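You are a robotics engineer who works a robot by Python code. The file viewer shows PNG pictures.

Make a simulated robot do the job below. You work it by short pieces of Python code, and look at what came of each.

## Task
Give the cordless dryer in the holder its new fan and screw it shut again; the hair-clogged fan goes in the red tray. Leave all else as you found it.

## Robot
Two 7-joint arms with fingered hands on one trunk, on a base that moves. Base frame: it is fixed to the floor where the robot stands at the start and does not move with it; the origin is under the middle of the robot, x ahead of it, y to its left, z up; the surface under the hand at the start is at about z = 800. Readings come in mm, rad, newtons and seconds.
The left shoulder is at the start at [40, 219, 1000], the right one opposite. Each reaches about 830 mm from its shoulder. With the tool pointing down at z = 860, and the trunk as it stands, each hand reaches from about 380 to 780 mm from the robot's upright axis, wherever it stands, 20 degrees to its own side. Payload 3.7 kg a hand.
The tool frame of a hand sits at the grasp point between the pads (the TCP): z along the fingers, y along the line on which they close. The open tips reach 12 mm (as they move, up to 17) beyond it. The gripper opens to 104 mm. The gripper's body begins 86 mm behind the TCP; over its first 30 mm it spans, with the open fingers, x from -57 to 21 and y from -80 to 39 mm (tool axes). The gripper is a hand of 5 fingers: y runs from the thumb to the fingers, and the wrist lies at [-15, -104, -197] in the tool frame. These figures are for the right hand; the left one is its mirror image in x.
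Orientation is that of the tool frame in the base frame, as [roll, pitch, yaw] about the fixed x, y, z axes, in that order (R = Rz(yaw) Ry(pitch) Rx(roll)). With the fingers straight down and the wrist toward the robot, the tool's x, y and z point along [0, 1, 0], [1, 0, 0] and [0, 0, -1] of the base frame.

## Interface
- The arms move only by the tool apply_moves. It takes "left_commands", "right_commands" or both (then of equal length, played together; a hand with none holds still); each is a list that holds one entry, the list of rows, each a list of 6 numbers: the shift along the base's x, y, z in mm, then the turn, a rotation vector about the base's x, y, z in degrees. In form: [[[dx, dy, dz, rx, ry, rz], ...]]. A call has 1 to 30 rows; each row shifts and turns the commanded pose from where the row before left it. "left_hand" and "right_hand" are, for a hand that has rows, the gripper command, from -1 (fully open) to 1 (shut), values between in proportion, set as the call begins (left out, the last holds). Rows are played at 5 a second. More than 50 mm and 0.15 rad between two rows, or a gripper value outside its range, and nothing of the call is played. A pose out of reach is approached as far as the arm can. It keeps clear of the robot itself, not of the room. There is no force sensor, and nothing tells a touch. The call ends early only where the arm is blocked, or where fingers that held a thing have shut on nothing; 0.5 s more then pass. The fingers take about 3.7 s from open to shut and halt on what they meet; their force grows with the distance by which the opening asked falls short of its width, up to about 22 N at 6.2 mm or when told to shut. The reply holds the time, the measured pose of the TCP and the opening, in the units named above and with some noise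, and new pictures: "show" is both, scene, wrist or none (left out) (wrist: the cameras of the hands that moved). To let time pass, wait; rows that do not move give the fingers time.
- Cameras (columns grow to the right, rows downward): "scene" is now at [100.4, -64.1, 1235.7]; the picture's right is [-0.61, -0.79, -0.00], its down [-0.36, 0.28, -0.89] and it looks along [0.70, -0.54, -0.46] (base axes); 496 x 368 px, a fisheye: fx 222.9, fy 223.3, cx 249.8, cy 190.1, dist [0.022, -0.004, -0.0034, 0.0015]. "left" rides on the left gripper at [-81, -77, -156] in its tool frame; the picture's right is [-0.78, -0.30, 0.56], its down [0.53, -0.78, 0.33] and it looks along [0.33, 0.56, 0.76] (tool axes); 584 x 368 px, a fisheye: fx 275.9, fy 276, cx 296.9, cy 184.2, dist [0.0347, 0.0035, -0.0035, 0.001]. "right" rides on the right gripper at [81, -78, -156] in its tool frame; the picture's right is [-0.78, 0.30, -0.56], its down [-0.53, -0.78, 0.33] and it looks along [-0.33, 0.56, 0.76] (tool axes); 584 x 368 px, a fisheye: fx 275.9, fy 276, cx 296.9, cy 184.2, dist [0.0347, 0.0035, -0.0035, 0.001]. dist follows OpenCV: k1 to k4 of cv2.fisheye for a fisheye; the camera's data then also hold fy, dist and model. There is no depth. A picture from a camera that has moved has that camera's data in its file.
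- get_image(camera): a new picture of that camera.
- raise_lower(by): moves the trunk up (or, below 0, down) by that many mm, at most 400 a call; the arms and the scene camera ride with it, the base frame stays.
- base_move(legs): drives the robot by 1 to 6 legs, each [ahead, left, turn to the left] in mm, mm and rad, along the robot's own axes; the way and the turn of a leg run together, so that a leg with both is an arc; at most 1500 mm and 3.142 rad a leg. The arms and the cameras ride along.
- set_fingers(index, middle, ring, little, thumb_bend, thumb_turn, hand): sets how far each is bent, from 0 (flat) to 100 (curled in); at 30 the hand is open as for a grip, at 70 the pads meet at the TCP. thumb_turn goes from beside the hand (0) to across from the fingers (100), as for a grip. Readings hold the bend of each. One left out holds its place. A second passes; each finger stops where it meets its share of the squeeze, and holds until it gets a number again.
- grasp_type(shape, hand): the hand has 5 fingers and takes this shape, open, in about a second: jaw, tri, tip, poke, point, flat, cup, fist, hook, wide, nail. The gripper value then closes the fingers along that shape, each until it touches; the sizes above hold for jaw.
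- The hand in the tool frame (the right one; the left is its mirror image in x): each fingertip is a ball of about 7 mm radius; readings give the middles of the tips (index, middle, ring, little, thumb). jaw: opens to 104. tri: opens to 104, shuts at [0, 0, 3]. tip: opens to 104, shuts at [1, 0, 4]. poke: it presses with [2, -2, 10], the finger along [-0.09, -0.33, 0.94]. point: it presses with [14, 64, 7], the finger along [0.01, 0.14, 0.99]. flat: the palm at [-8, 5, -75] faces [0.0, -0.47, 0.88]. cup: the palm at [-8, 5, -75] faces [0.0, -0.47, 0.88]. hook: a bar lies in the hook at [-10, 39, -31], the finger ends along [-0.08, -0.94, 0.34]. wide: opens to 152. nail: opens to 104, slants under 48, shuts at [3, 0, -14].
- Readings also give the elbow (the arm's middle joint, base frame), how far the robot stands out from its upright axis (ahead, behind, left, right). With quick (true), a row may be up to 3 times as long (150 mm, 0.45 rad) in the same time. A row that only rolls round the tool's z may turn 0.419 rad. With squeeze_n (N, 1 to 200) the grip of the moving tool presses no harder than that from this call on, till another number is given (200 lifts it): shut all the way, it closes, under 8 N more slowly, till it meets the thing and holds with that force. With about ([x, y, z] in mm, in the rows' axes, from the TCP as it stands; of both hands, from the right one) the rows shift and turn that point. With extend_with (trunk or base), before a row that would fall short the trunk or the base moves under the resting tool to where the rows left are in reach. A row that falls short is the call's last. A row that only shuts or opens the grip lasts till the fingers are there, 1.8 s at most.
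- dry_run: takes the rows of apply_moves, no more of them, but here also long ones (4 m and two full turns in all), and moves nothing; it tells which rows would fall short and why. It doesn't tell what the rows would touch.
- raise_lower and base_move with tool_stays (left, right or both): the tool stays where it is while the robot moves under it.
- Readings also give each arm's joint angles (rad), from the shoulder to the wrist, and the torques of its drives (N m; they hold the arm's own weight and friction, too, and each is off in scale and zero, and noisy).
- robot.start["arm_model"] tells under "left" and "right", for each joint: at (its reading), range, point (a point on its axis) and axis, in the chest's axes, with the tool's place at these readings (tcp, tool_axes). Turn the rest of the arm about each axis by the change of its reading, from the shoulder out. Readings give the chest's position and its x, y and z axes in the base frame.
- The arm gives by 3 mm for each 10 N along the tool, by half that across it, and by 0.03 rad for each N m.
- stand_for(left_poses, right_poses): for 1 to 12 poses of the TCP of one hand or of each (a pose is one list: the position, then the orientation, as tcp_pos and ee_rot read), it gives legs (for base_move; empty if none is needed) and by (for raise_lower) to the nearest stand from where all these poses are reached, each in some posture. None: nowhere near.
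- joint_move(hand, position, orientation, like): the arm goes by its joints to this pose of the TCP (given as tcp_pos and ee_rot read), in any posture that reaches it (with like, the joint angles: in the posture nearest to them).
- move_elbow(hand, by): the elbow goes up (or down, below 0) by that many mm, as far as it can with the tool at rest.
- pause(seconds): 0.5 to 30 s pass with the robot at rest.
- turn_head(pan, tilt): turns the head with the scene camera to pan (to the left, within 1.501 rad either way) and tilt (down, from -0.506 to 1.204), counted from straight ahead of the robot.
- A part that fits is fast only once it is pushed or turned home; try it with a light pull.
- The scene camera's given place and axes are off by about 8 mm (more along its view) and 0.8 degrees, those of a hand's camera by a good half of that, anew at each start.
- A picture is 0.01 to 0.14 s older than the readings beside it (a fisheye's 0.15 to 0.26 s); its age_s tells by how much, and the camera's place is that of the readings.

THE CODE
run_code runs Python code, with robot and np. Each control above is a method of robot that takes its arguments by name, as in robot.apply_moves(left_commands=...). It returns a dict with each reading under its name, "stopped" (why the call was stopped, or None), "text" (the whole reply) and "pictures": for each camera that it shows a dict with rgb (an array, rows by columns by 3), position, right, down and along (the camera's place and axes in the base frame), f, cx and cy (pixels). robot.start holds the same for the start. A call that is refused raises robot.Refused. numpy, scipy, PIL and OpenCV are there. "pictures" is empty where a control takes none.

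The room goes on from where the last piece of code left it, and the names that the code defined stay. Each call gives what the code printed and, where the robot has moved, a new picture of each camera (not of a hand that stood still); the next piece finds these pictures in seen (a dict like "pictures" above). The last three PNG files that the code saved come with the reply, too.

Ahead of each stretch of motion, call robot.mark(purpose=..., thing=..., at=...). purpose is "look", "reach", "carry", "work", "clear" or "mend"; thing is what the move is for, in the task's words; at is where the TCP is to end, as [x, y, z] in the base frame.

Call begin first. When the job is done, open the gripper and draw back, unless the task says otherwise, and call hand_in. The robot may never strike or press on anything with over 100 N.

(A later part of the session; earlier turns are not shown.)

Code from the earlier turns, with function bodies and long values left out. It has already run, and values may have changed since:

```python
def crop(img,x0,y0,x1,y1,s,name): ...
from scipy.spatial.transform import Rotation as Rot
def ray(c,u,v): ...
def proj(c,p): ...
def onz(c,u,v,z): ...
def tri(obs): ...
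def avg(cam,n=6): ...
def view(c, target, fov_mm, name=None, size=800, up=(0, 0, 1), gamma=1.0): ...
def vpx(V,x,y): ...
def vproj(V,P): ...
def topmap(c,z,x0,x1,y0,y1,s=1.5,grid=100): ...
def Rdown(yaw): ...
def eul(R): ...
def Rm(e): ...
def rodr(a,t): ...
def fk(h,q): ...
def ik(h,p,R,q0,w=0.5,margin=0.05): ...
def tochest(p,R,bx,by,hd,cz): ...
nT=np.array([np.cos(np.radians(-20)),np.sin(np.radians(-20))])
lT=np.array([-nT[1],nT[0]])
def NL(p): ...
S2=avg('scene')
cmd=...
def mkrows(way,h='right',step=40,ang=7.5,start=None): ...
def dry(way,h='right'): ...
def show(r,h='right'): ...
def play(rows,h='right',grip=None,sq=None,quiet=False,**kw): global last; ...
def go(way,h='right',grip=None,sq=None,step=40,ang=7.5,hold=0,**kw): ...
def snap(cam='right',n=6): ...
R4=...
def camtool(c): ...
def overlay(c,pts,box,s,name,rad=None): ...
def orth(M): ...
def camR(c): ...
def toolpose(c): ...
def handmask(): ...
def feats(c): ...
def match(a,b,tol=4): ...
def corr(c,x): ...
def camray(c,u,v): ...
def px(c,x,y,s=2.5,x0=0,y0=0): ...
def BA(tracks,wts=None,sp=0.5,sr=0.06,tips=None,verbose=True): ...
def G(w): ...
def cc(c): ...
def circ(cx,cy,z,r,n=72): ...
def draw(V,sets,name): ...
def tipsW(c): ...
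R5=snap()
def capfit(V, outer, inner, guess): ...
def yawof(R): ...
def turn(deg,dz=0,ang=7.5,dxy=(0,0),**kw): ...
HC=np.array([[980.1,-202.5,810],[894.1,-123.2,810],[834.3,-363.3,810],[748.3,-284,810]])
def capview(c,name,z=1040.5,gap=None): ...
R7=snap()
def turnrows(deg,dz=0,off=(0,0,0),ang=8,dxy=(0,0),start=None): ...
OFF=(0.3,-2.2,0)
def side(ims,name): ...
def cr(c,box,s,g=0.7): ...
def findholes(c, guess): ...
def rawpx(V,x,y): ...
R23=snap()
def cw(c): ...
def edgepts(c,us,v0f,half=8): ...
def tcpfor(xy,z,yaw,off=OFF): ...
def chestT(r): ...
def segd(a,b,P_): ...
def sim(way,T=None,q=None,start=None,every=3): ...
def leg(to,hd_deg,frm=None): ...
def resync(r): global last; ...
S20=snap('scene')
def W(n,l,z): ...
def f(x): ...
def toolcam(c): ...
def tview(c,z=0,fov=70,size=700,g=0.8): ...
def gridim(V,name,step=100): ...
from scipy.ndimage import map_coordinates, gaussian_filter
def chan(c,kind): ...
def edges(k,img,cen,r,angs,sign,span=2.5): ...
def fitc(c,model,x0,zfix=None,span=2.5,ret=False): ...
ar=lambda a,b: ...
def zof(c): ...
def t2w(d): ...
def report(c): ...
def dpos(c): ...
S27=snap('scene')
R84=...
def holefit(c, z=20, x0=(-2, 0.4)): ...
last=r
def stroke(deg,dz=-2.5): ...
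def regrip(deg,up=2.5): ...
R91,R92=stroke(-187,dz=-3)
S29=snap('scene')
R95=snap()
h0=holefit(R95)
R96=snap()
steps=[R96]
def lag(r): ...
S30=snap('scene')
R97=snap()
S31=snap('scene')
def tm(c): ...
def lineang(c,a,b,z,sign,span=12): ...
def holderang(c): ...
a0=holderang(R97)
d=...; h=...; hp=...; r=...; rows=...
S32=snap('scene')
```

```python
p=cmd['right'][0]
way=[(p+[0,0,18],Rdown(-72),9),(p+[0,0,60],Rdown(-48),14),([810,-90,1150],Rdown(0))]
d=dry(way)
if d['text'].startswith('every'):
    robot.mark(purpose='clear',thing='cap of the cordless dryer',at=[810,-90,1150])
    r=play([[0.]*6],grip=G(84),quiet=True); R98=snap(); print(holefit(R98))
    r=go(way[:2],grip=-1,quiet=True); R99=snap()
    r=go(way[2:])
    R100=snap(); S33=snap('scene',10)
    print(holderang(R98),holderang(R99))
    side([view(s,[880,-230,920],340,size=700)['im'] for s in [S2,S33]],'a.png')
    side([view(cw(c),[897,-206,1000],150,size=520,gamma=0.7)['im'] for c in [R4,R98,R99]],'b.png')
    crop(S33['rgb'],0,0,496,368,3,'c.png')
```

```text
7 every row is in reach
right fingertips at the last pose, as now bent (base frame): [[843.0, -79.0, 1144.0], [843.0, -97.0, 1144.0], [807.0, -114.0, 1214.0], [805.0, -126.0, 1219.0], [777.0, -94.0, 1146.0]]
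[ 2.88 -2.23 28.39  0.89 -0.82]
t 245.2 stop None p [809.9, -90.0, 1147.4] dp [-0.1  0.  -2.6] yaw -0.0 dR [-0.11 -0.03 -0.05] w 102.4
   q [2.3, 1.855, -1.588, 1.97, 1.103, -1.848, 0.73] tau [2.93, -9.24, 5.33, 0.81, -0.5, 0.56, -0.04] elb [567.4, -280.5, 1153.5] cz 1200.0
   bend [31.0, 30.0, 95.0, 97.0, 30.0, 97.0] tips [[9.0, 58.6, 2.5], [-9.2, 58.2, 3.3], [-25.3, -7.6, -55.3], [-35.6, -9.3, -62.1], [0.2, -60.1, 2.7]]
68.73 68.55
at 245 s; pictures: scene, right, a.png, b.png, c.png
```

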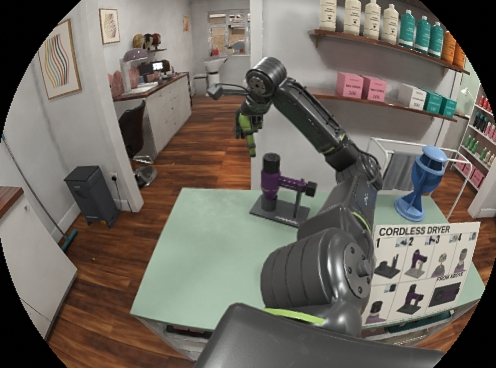

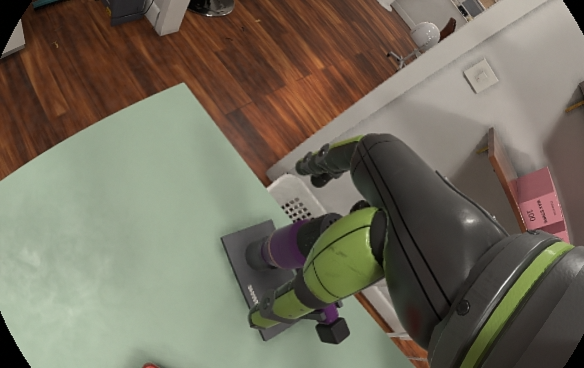

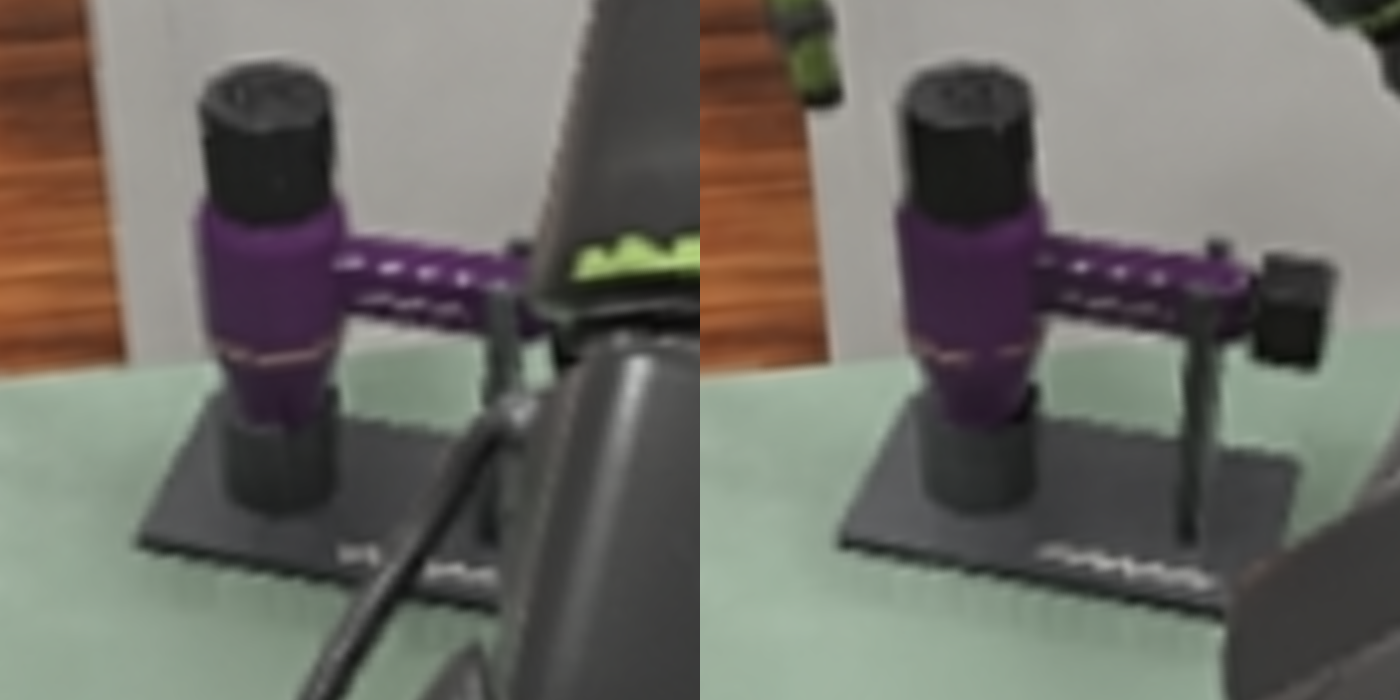

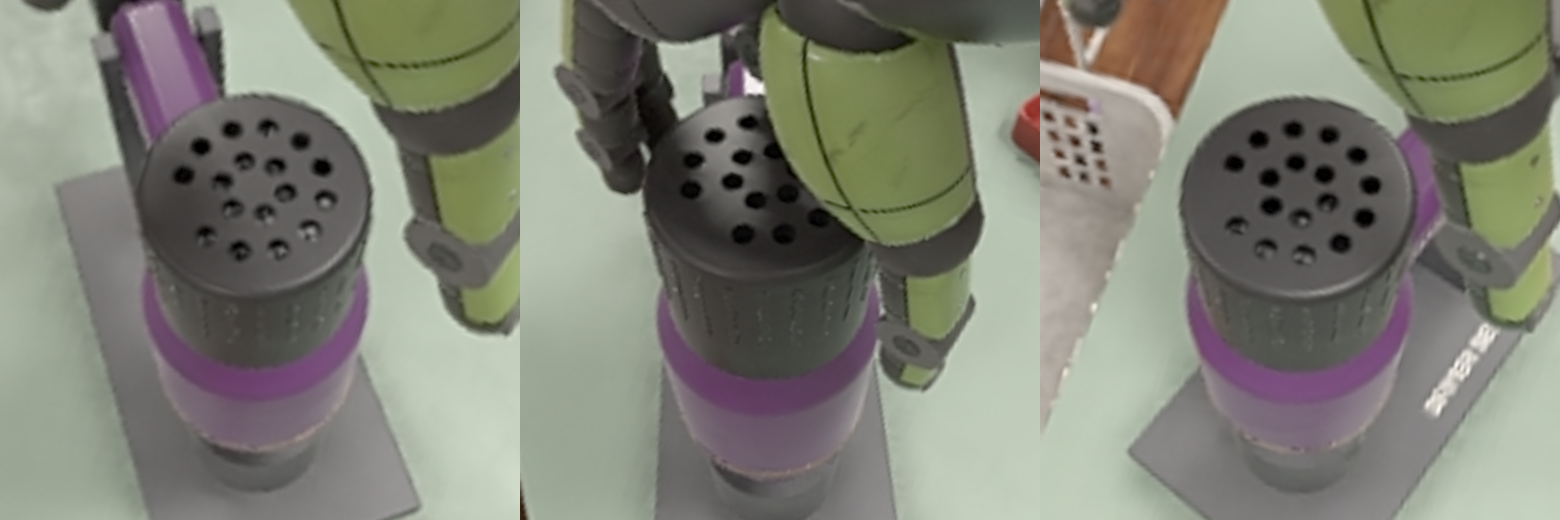

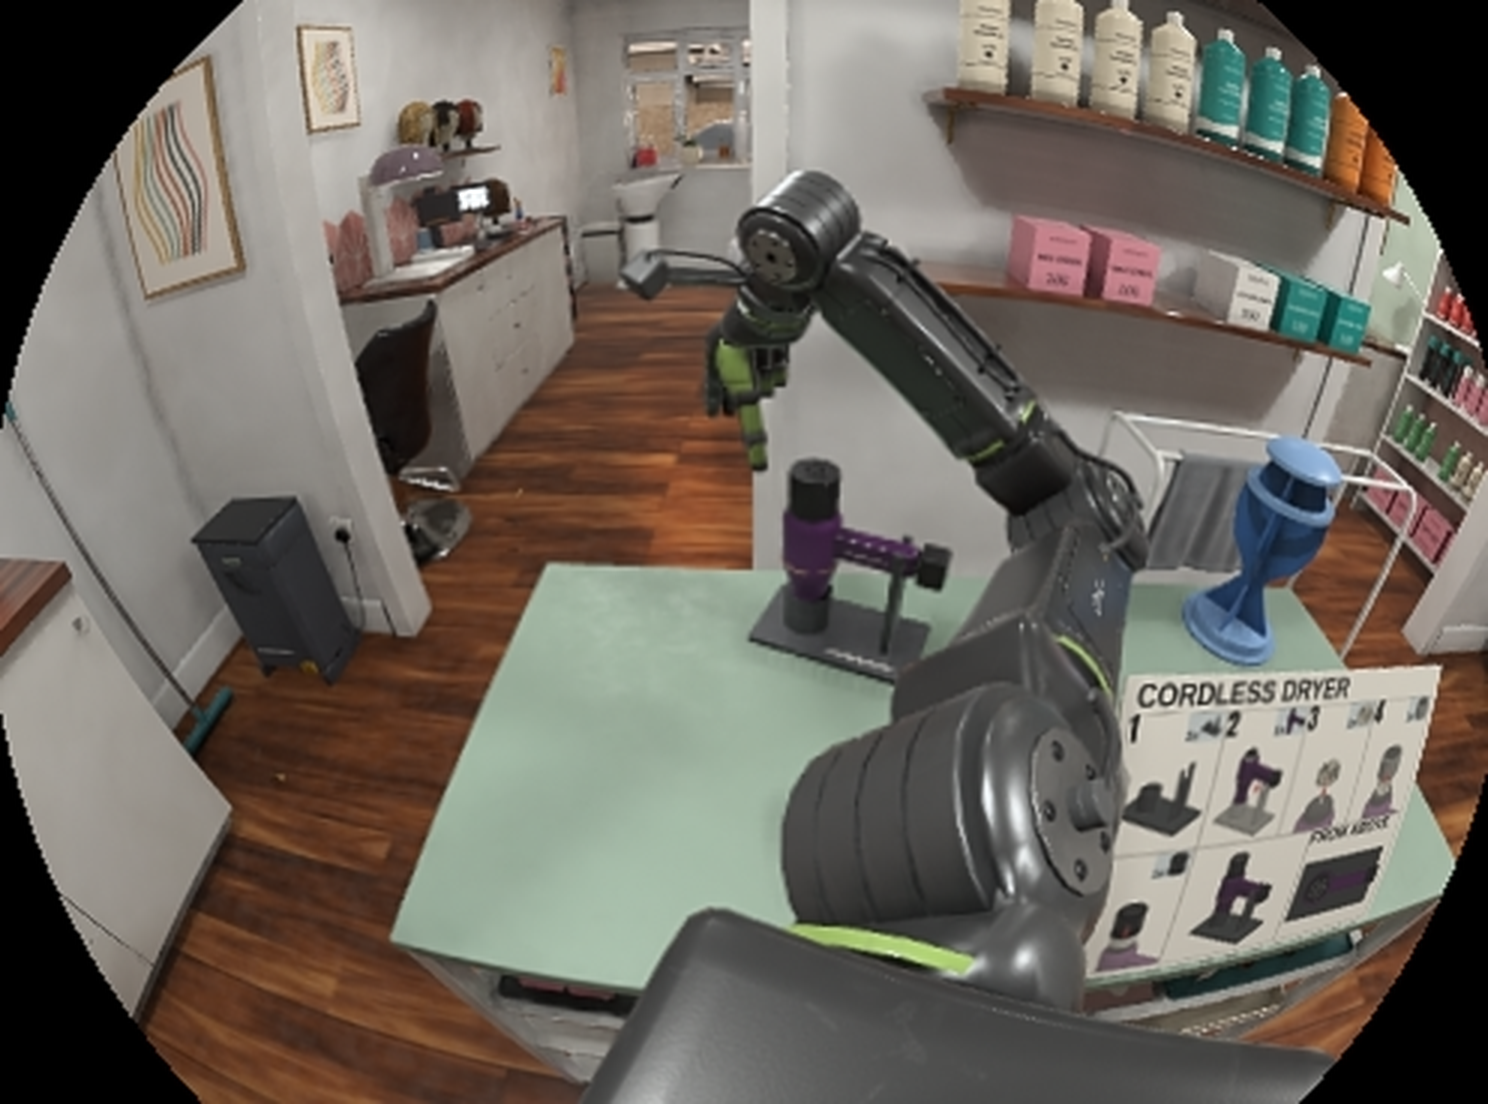

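```python
side([cr(c,(340,190,496,340),5,1) for c in [S27,S33]],'a.png')
side([cr(c,(340,190,496,340),5,1) for c in [S29,S32]],'b.png')
side([cr(c,(370,60,540,230),3,1) for c in [R23,R84,R92]],'c.png')
print(S27['position'],S33['position'],S27['along'],S33['along'])
```

```text
[ 283.9   60.3 1416.8] [ 283.6   61.3 1419.7] [ 0.7624 -0.2278 -0.6057] [ 0.7625 -0.2282 -0.6054]
at 245 s; pictures: a.png, b.png, c.png
```

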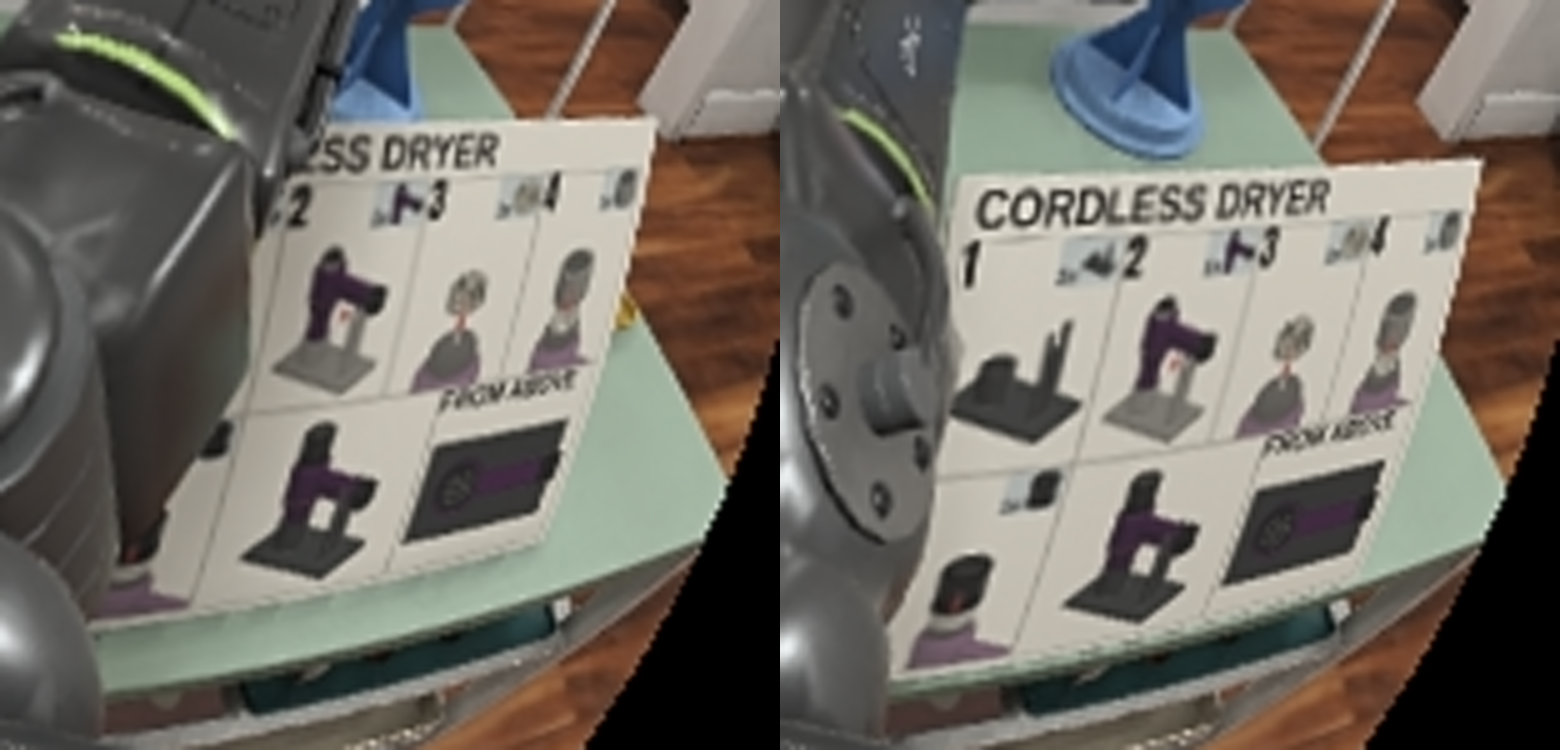

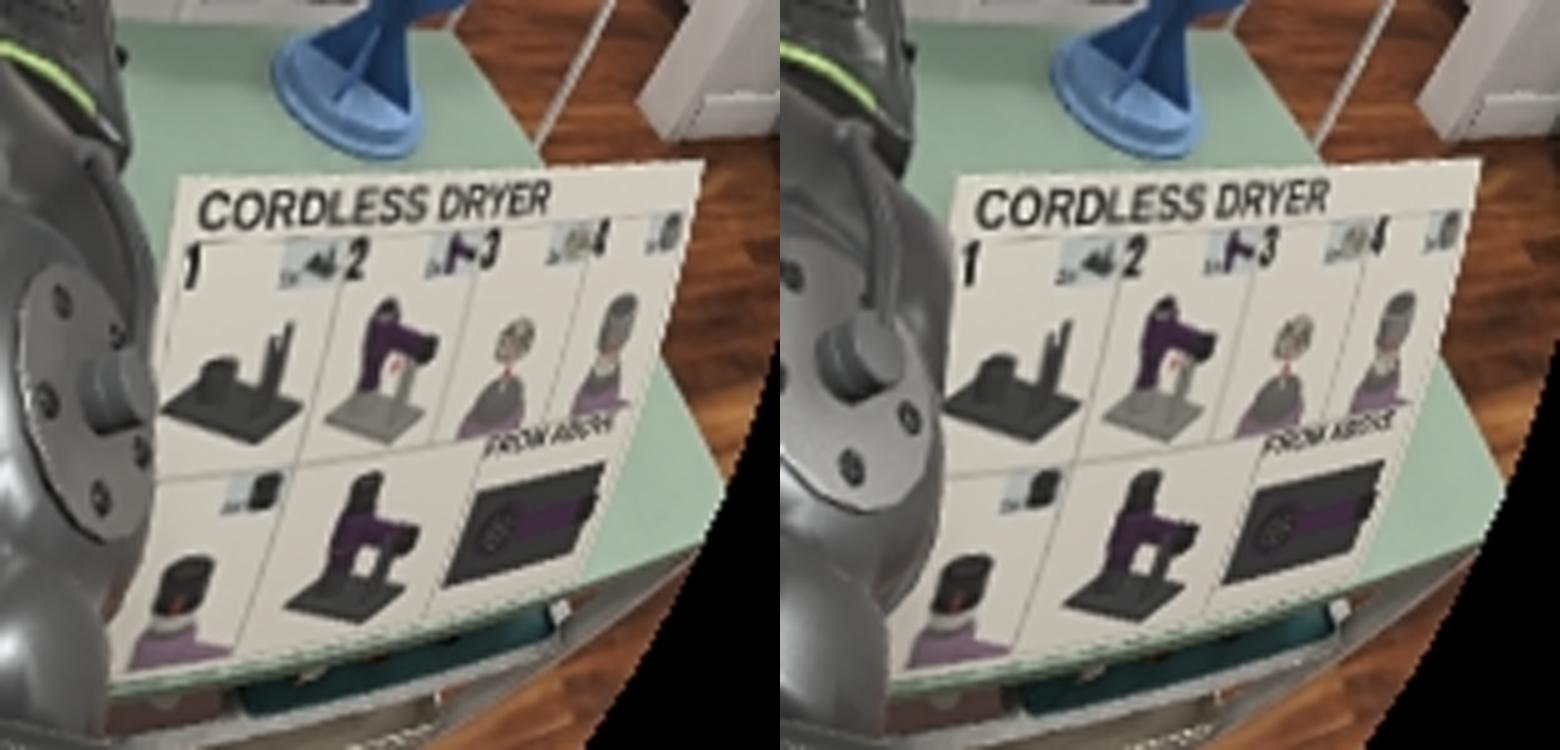

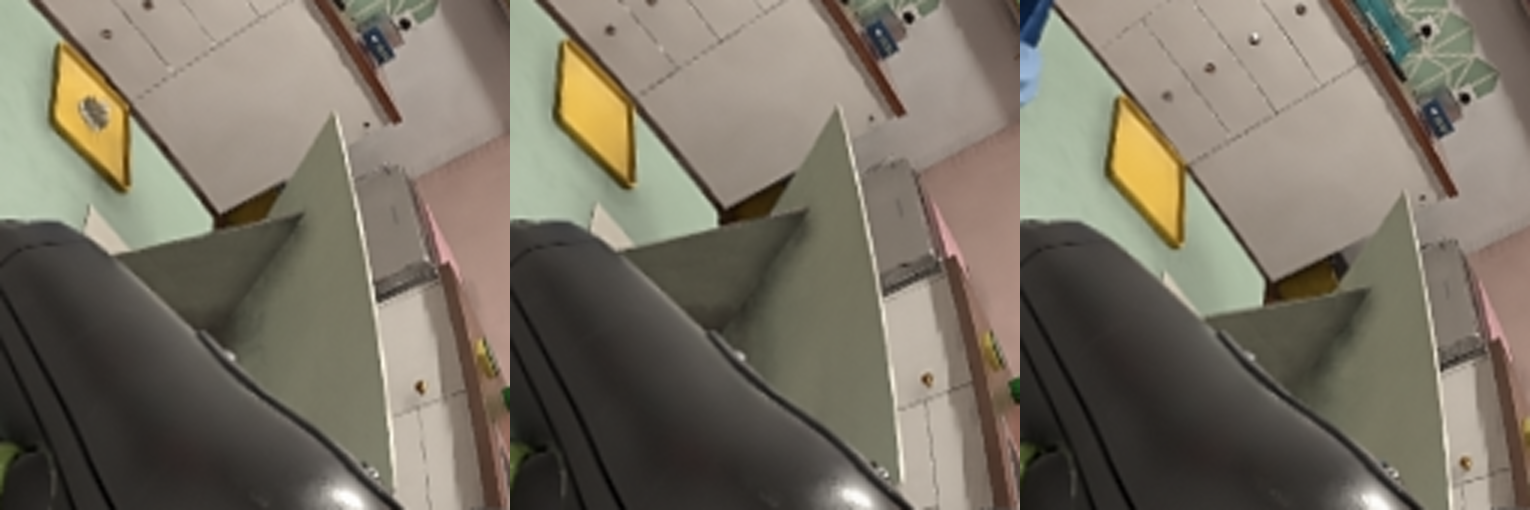

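```python
def sp(c,x,y,z): return onz(*px(c,x,y,5,340,190),z)
for nm,a,b,z in [('top right',(656,119),(702,158),1066),('bot right',(545,546),(578,583),803)]:
    A=sp(S27,*a,z); B=sp(S33,*b,z); print(nm,np.round(A),np.round(B),NL(A),NL(B),np.round(B-A),round(np.linalg.norm(B-A)))
print('top left now',NL(sp(S33,180,176,1066)),sp(S33,180,176,1066))
side([cr(c,(340,190,496,340),5,1) for c in [S2,S33]],'a.png')
print(last['text'])
crop(R99['rgb'],0,0,584,368,2.5,'b.png');crop(R98['rgb'],0,0,584,368,2.5,'c.png')
```

```text
top right [ 402. -720. 1066.] [ 359. -734. 1066.] [ 624. -539. 1066.] [ 589. -567. 1066.] [-42. -14.   0.] 44
bot right [ 252. -660.  803.] [ 211. -669.  803.] [ 463. -534.  803.] [ 427. -556.  803.] [-41.  -9.   0.] 42
top left now [ 591. -127. 1066.] [ 511.65386916 -321.33821662 1066.        ]
time_s: 245.2
left_tcp_pos: [535.7, 485.3, 1377.1]
left_ee_rot: [-3.139, -0.001, 2.43]
left_width: 103.7
left_shape: jaw
left_bend: [30.0, 30.0, 30.0, 30.0, 30.0, 97.0]
left_fingertips: [[-6.8, 58.4, 3.2], [11.0, 58.6, 4.2], [27.8, 60.3, 0.0], [43.6, 57.1, -19.0], [0.6, -58.7, 2.1]]
left_joint angles: [2.255, -0.023, -1.379, 0.712, -1.691, 1.724, -2.412]
left_joint torques: [17.17, 2.59, 4.07, -2.24, -0.45, -0.81, -0.08]
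left_elbow: [214.0, 415.5, 1403.3]
right_tcp_pos: [809.9, -90.0, 1147.4]
right_ee_rot: [3.141, 0.002, 1.57]
right_width: 102.4
right_shape: tri
right_bend: [31.0, 30.0, 95.0, 97.0, 30.0, 97.0]
right_fingertips: [[9.0, 58.6, 2.5], [-9.2, 58.2, 3.3], [-25.3, -7.6, -55.3], [-35.6, -9.3, -62.1], [0.2, -60.1, 2.7]]
right_joint angles: [2.3, 1.855, -1.588, 1.97, 1.103, -1.848, 0.73]
right_joint torques: [2.93, -9.24, 5.33, 0.81, -0.5, 0.56, -0.04]
right_elbow: [567.4, -280.5, 1153.5]
right joints allow a turn about the tool's z of: [0.349, -1.92]
trunk travel left (down, up): [-438.0, 34.0]
robot x, y, heading: [177.5, 75.4, 0.86]
stands out: [623.0, 316.0, 272.0, 657.0]
chest position: [180.4, 74.1, 1200.0]
chest axes: [[0.6539, 0.7566, -0.0013], [-0.7566, 0.6539, 0.0023], [0.0026, -0.0005, 1.0]]
head pan, tilt: [-1.148, 0.648]
at 245 s; pictures: a.png, b.png, c.png
```

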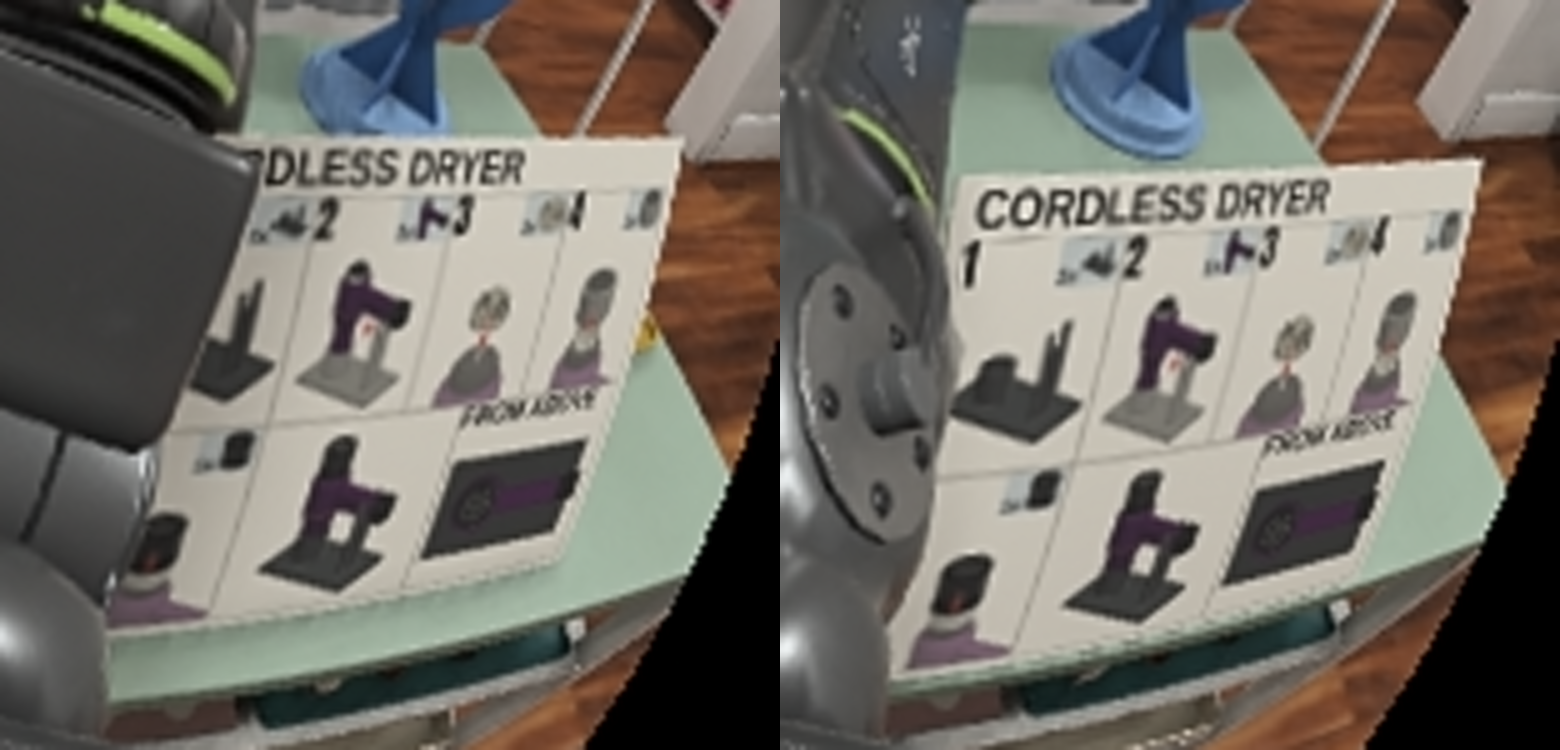

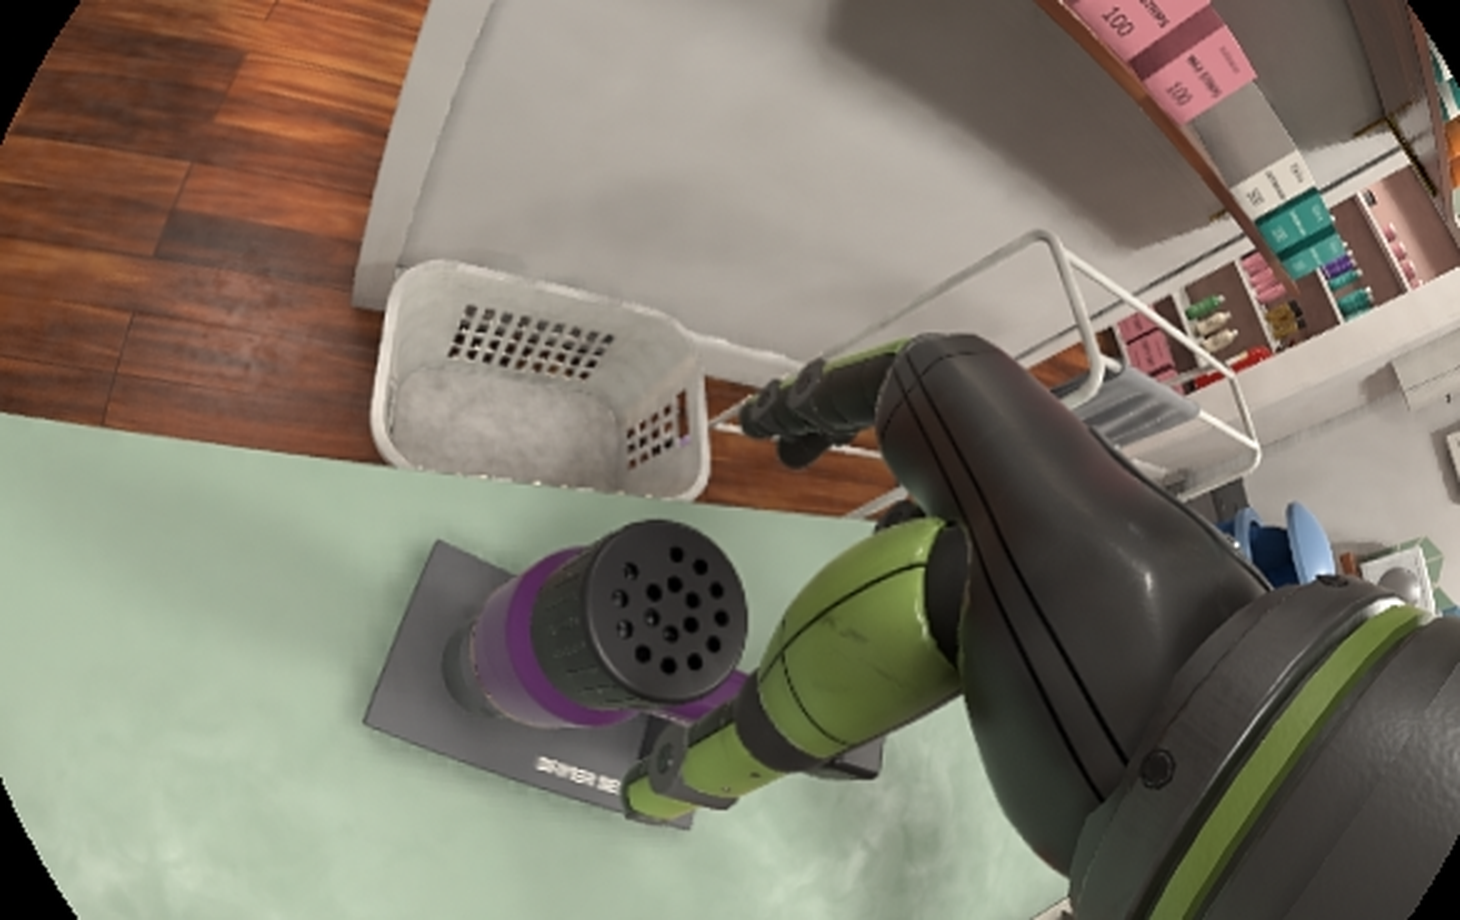

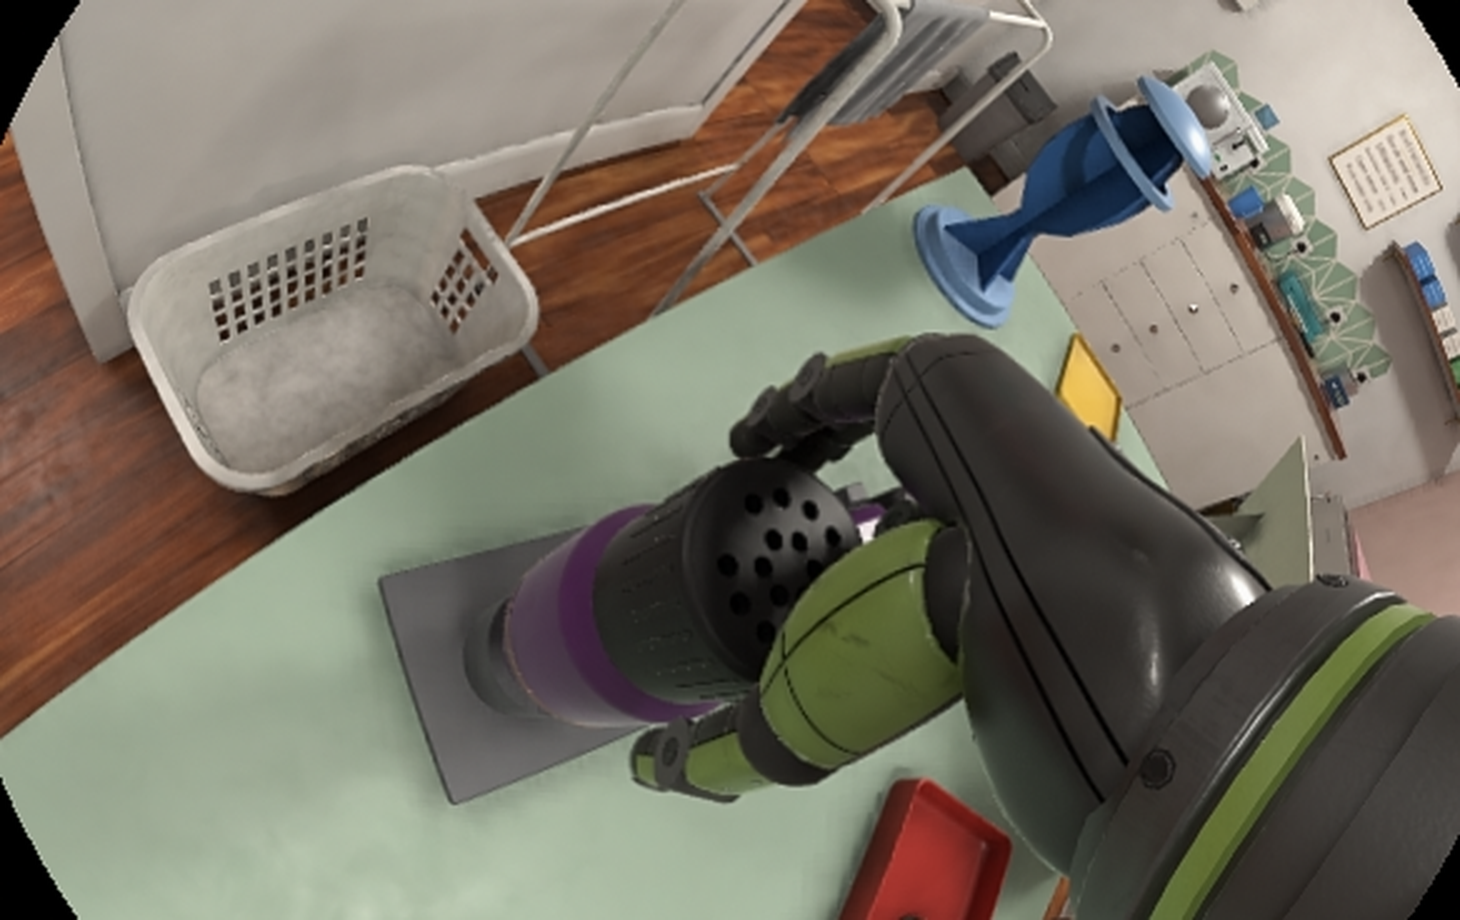

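```python
robot.mark(purpose='mend',thing='instruction card (push back to its place)',at=list(W(430,-380,850)))
r=robot.move_elbow(hand='right',by=120); last=r; show(r)
S34=snap('scene')
if r['right_elbow'][2]>1230 and not r['stopped']:
    r=robot.base_move(legs=[leg(105*nT+130*lT,-20)]); print(r['stopped'],r['robot x, y, heading']); resync(r); show(r)
    r=robot.turn_head(pan=-0.35,tilt=0.85); last=r
    S35=snap('scene',10); R101=snap()
    side([cr(c,(190,90,440,280),3.1,1) for c in [S20,S35]],'a.png')
side([cr(c,(340,190,496,340),5,1) for c in [S33,S34]],'b.png')
print(NL(cmd['right'][0]))
```

```text
t 247.4 stop None p [809.8, -90.1, 1147.4] dp [-0.2 -0.1 -2.6] yaw -0.2 dR [-0.11  0.03 -0.16] w 102.4
   q [1.11, 2.051, -0.808, 1.967, 1.403, -1.388, 0.883] tau [1.16, 6.34, 6.2, -0.9, -0.7, 0.55, -0.09] elb [508.7, -313.8, 1274.3] cz 1199.6
   bend [31.0, 30.0, 95.0, 97.0, 30.0, 97.0] tips [[9.0, 58.6, 2.5], [-9.2, 58.2, 3.3], [-25.3, -7.6, -55.3], [-35.6, -9.3, -62.1], [0.2, -60.1, 2.7]]
None [137.5, 83.5, -0.356]
t 250.9 stop None p [211.4, -567.2, 1146.6] dp [0. 0. 0.] yaw -69.5 dR [0. 0. 0.] w 102.4
   q [1.115, 2.051, -0.808, 1.969, 1.403, -1.389, 0.883] tau [0.68, 5.69, 6.75, -1.72, -0.66, 0.38, -0.03] elb [-102.8, -365.5, 1271.5] cz 1200.6
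   bend [31.0, 30.0, 95.0, 97.0, 30.0, 97.0] tips [[9.0, 58.6, 2.5], [-9.2, 58.2, 3.3], [-25.3, -7.6, -55.3], [-35.6, -9.3, -62.1], [0.2, -60.1, 2.7]]
[ 393. -461. 1147.]
at 252 s; pictures: scene, right, left, a.png, b.png
```

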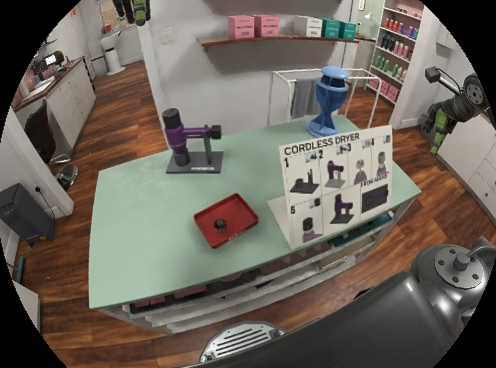

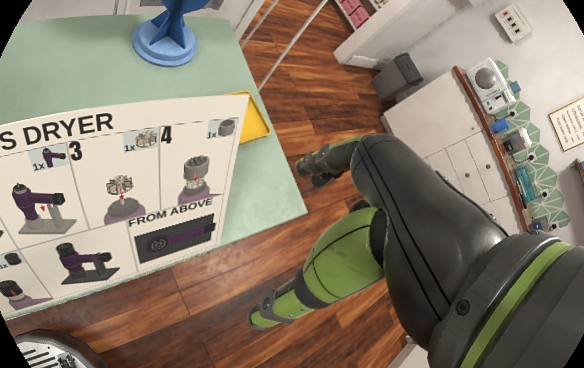

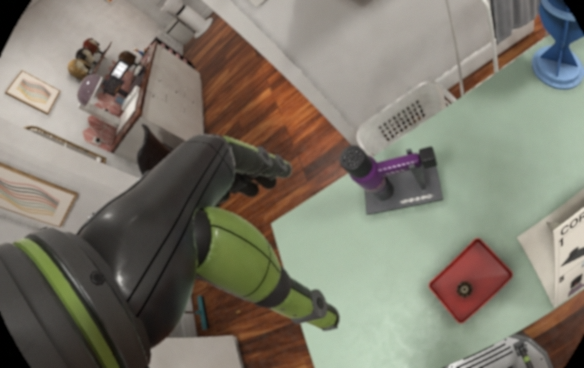

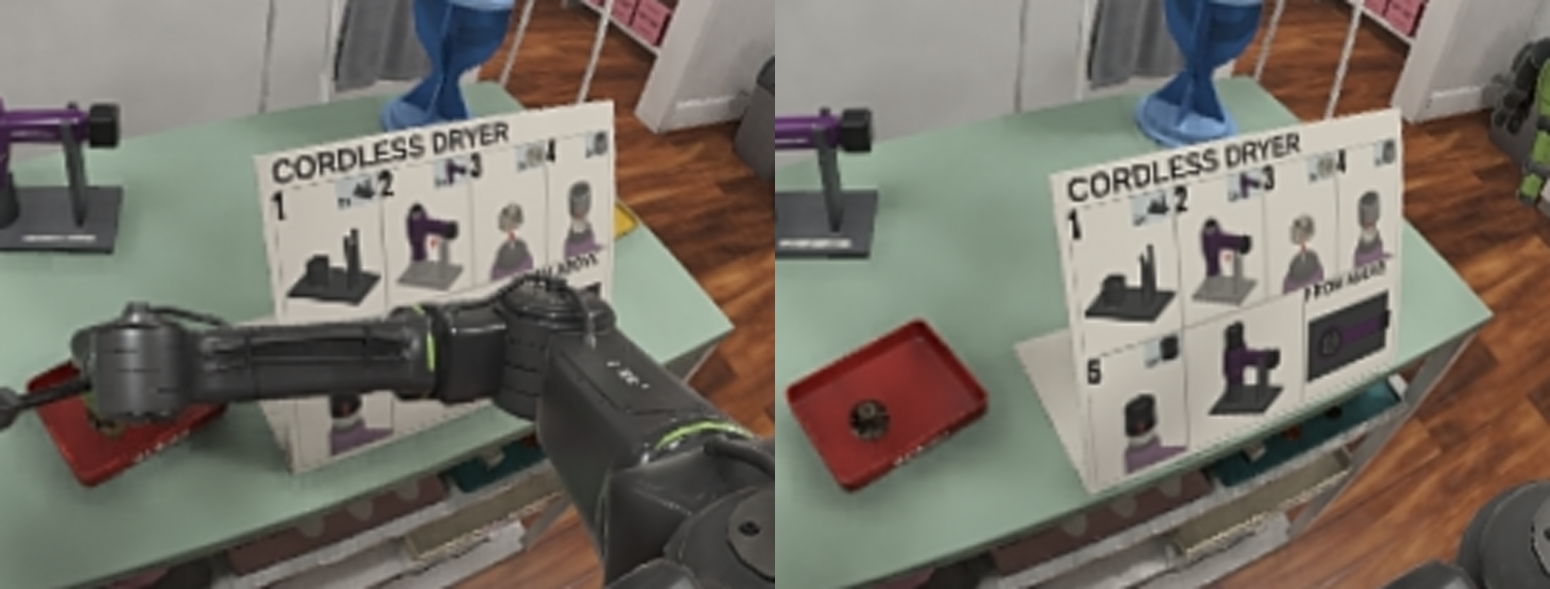

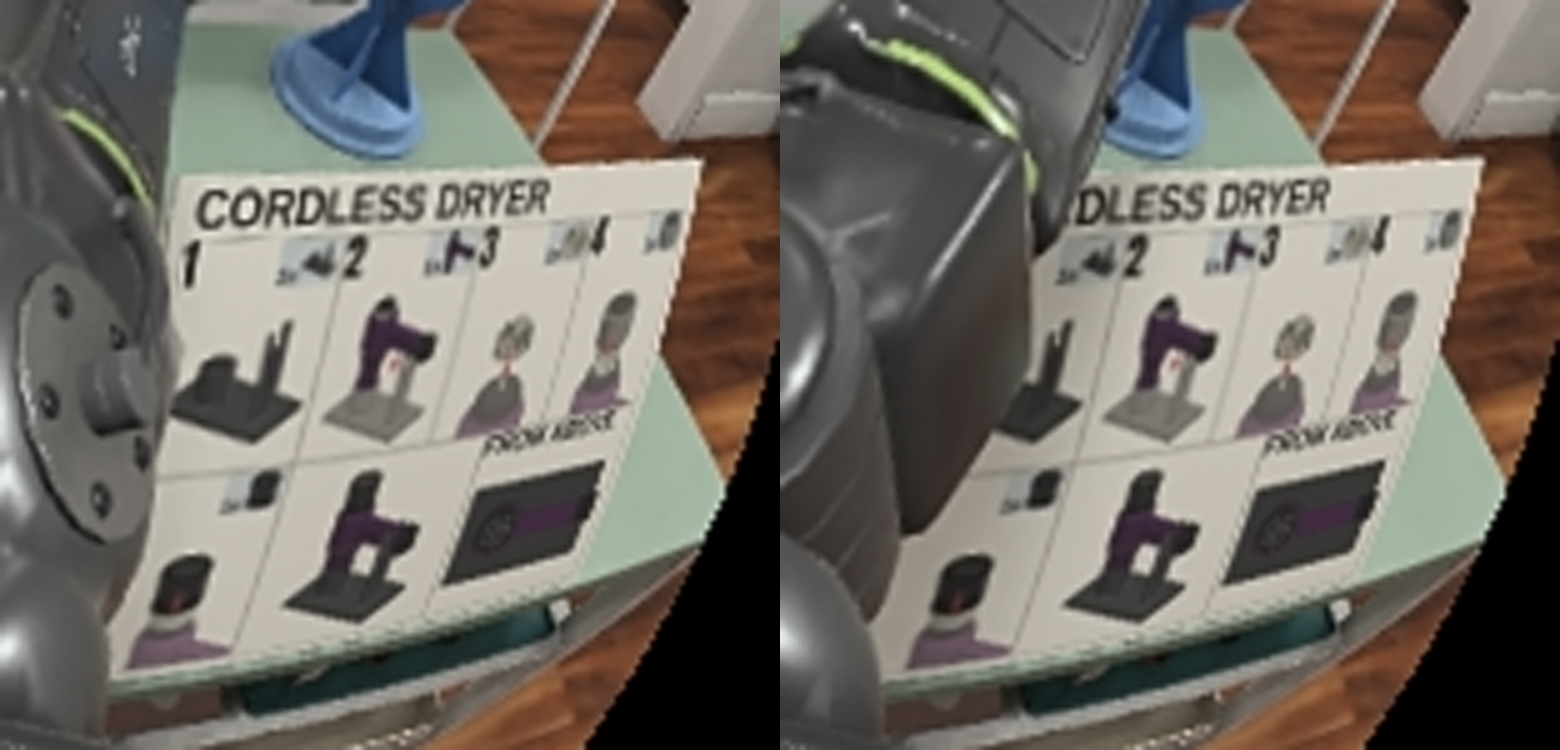

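```python
def s2(c,x,y,z): return onz(*px(c,x,y,3.1,190,90),z)
for nm,a,b,z in [('TL',(254,155),(1052-775,173),1066),('TR',(612,101),(1397-775,108),1066),('BL',(293,471),(1091-775,492),802),('tablecorner',(733,327),(1492-775,315),800),('traycorner',(90,485),(850-775,490),815)]:
    A=s2(S20,*a,z);B=s2(S35,*b,z); print(nm,NL(A),NL(B),NL(B-A))
k=cw(R101)
print('hand cam: TR',NL(onz(k,248.5,94,1066)),'BR',NL(onz(k,218,246,803)),'bottom',NL(onz(k,100,281,803)),NL(onz(k,10,308,803)),'table corner',NL(onz(k,307,213,800)),'top',NL(onz(k,100,104,1066)),NL(onz(k,0,120,1066)))
print(tri([(k,248.5,94),px(cw(R98),1301,437)]))
crop(R101['rgb'],0,60,330,340,4,'a.png')
```

```text
TL [ 626. -100. 1066.] [ 592. -125. 1066.] [-34. -25.   0.]
TR [ 625. -535. 1066.] [ 590. -555. 1066.] [-35. -20.   0.]
BL [473. -99. 802.] [ 437. -123.  802.] [-35. -23.   0.]
tablecorner [ 429. -790.  800.] [ 429. -789.  800.] [-0.  1.  0.]
traycorner [514.  92. 815.] [514.  94. 815.] [-0.  1.  0.]
hand cam: TR [ 559. -536. 1066.] BR [ 410. -533.  803.] bottom [ 425. -311.  803.] [ 431. -145.  803.] table corner [ 402. -767.  800.] top [ 566. -369. 1066.] [ 571. -270. 1066.]
(array([ 342.29332842, -696.77473723, 1062.40139951]), [array([-0.5,  1. ]), array([ 0.2, -0.4])])
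at 252 s; pictures: a.png
```

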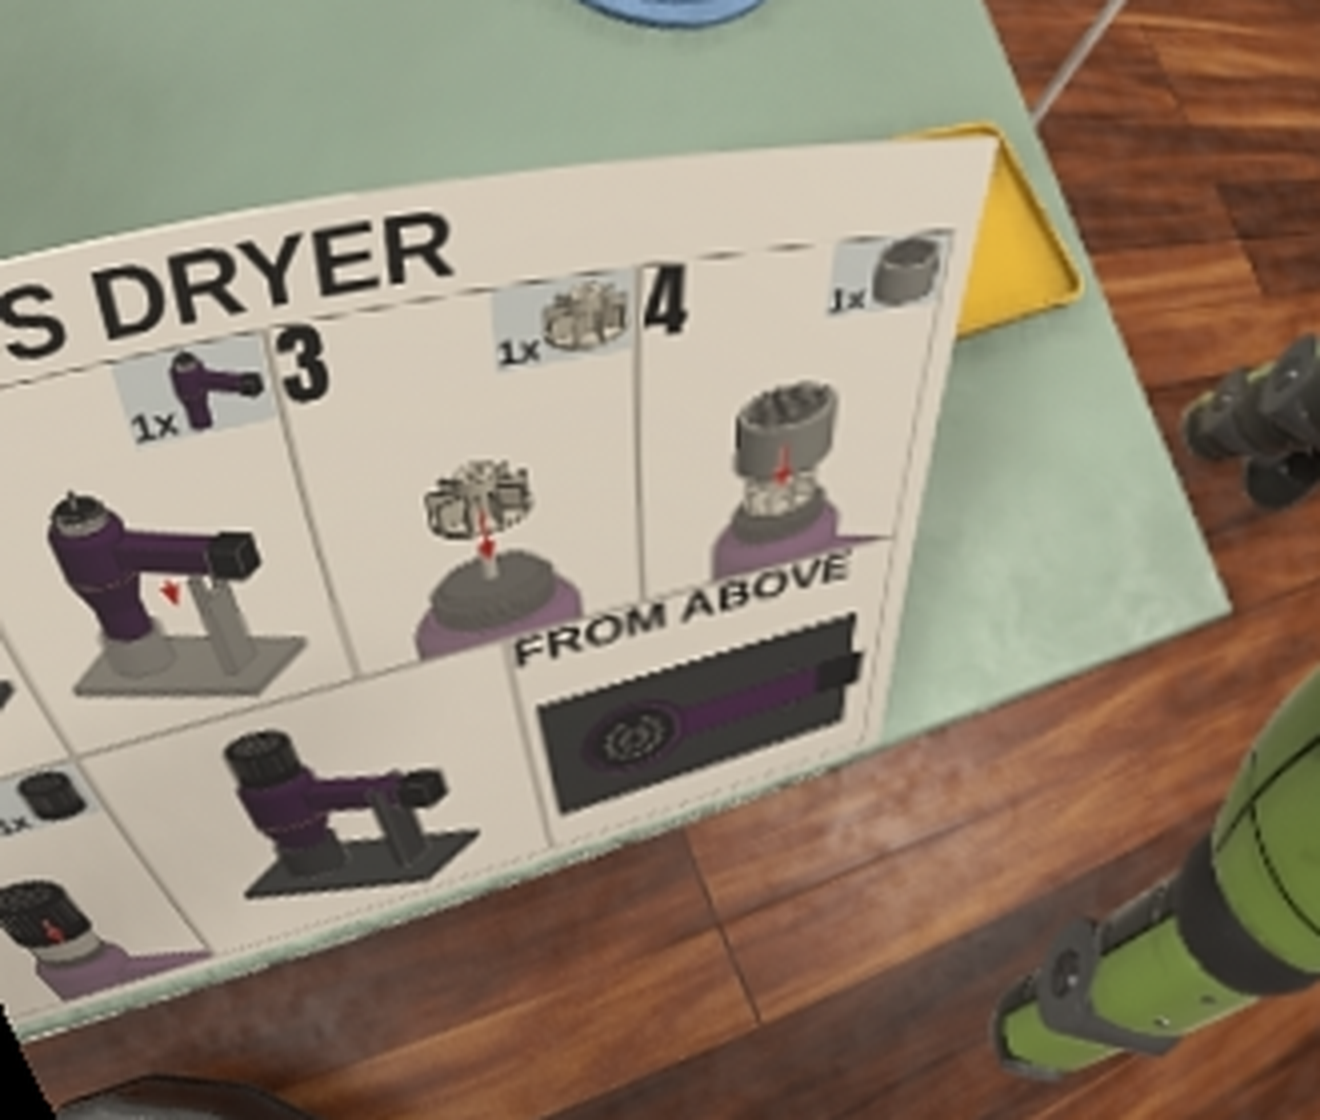

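```python
card=np.array([W(420,-122,802),W(570,-123,1064),W(559,-537,1064),W(410,-533,802)],float)
cs=np.array([(1-a)*((1-b)*card[0]+b*card[1])+a*((1-b)*card[3]+b*card[2]) for a in np.linspace(0,1,30) for b in np.linspace(0,1,25)])
way=[(W(352,-388,900),Rdown(-20)),(W(350,-387,838),None,21),(W(385,-364,838),None,4)]
sim(way+[(W(405,-350,838),None)],every=4); d=dry([w[:2] for w in way]+[(W(410,-348,838),None)])
if d['text'].startswith('every'):
    robot.mark(purpose='mend',thing='instruction card (push back to its place)',at=list(W(402,-352,838)))
    r=go(way); S36=snap('scene',8); R102=snap()
    side([cr(c,(190,90,440,280),3.1,1) for c in [S35,S36]],'a.png')
```

```text
[ 209. -555. 1111.] 0.0 [ 1.17  2.11 -0.98  2.04  1.41 -1.21  0.8 ] elb [-118. -353. 1269.] clear [438, 359, 175, 272]
[ 202. -508.  970.] 0.0 [ 1.25  2.2  -1.55  2.14  1.42 -0.63  0.29] elb [-140. -332. 1256.] clear [438, 315, 126, 254]
[ 197. -484.  859.] 0.0 [ 1.28  2.06 -1.95  2.03  1.42 -0.29 -0.03] elb [-118. -361. 1232.] clear [438, 271, 83, 229]
[ 208. -481.  838.] 0.0 [ 1.37  2.01 -2.06  2.    1.24 -0.28  0.12] elb [-109. -371. 1216.] clear [438, 253, 65, 211]
[ 222. -477.  838.] 0.0 [ 1.43  1.99 -2.09  2.01  1.15 -0.32  0.23] elb [-105. -375. 1207.] clear [438, 242, 54, 200]
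[ 237. -474.  838.] 0.0 [ 1.49  1.96 -2.12  2.02  1.07 -0.36  0.31] elb [ -99. -381. 1199.] clear [438, 231, 43, 190]
[ 261. -467.  838.] 0.0 [ 1.56  1.91 -2.17  2.03  0.96 -0.41  0.45] elb [ -85. -391. 1190.] clear [438, 214, 26, 173]
5 every row is in reach
right fingertips at the last pose, as now bent (base frame): [[323.0, -479.0, 835.0], [318.0, -495.0, 834.0], [251.0, -489.0, 894.0], [245.0, -498.0, 900.0], [209.0, -447.0, 836.0]]
t 257.0 stop None p [238.1, -474.3, 838.3] dp [ 0.8 -0.6  0.3] yaw -20.0 dR [-0.08  0.12  0.02] w 103.2
   q [1.457, 1.96, -2.096, 2.032, 1.058, -0.361, 0.335] tau [1.66, 1.13, 5.64, 2.24, -0.31, 0.72, -0.02] elb [-96.4, -375.1, 1201.6] cz 1201.1
   bend [31.0, 30.0, 95.0, 97.0, 30.0, 97.0] tips [[9.5, 56.5, 2.4], [-9.6, 58.5, 4.2], [-25.3, -7.6, -55.3], [-35.6, -9.3, -62.1], [0.2, -60.1, 2.7]]
at 257 s; pictures: scene, right, a.png
```

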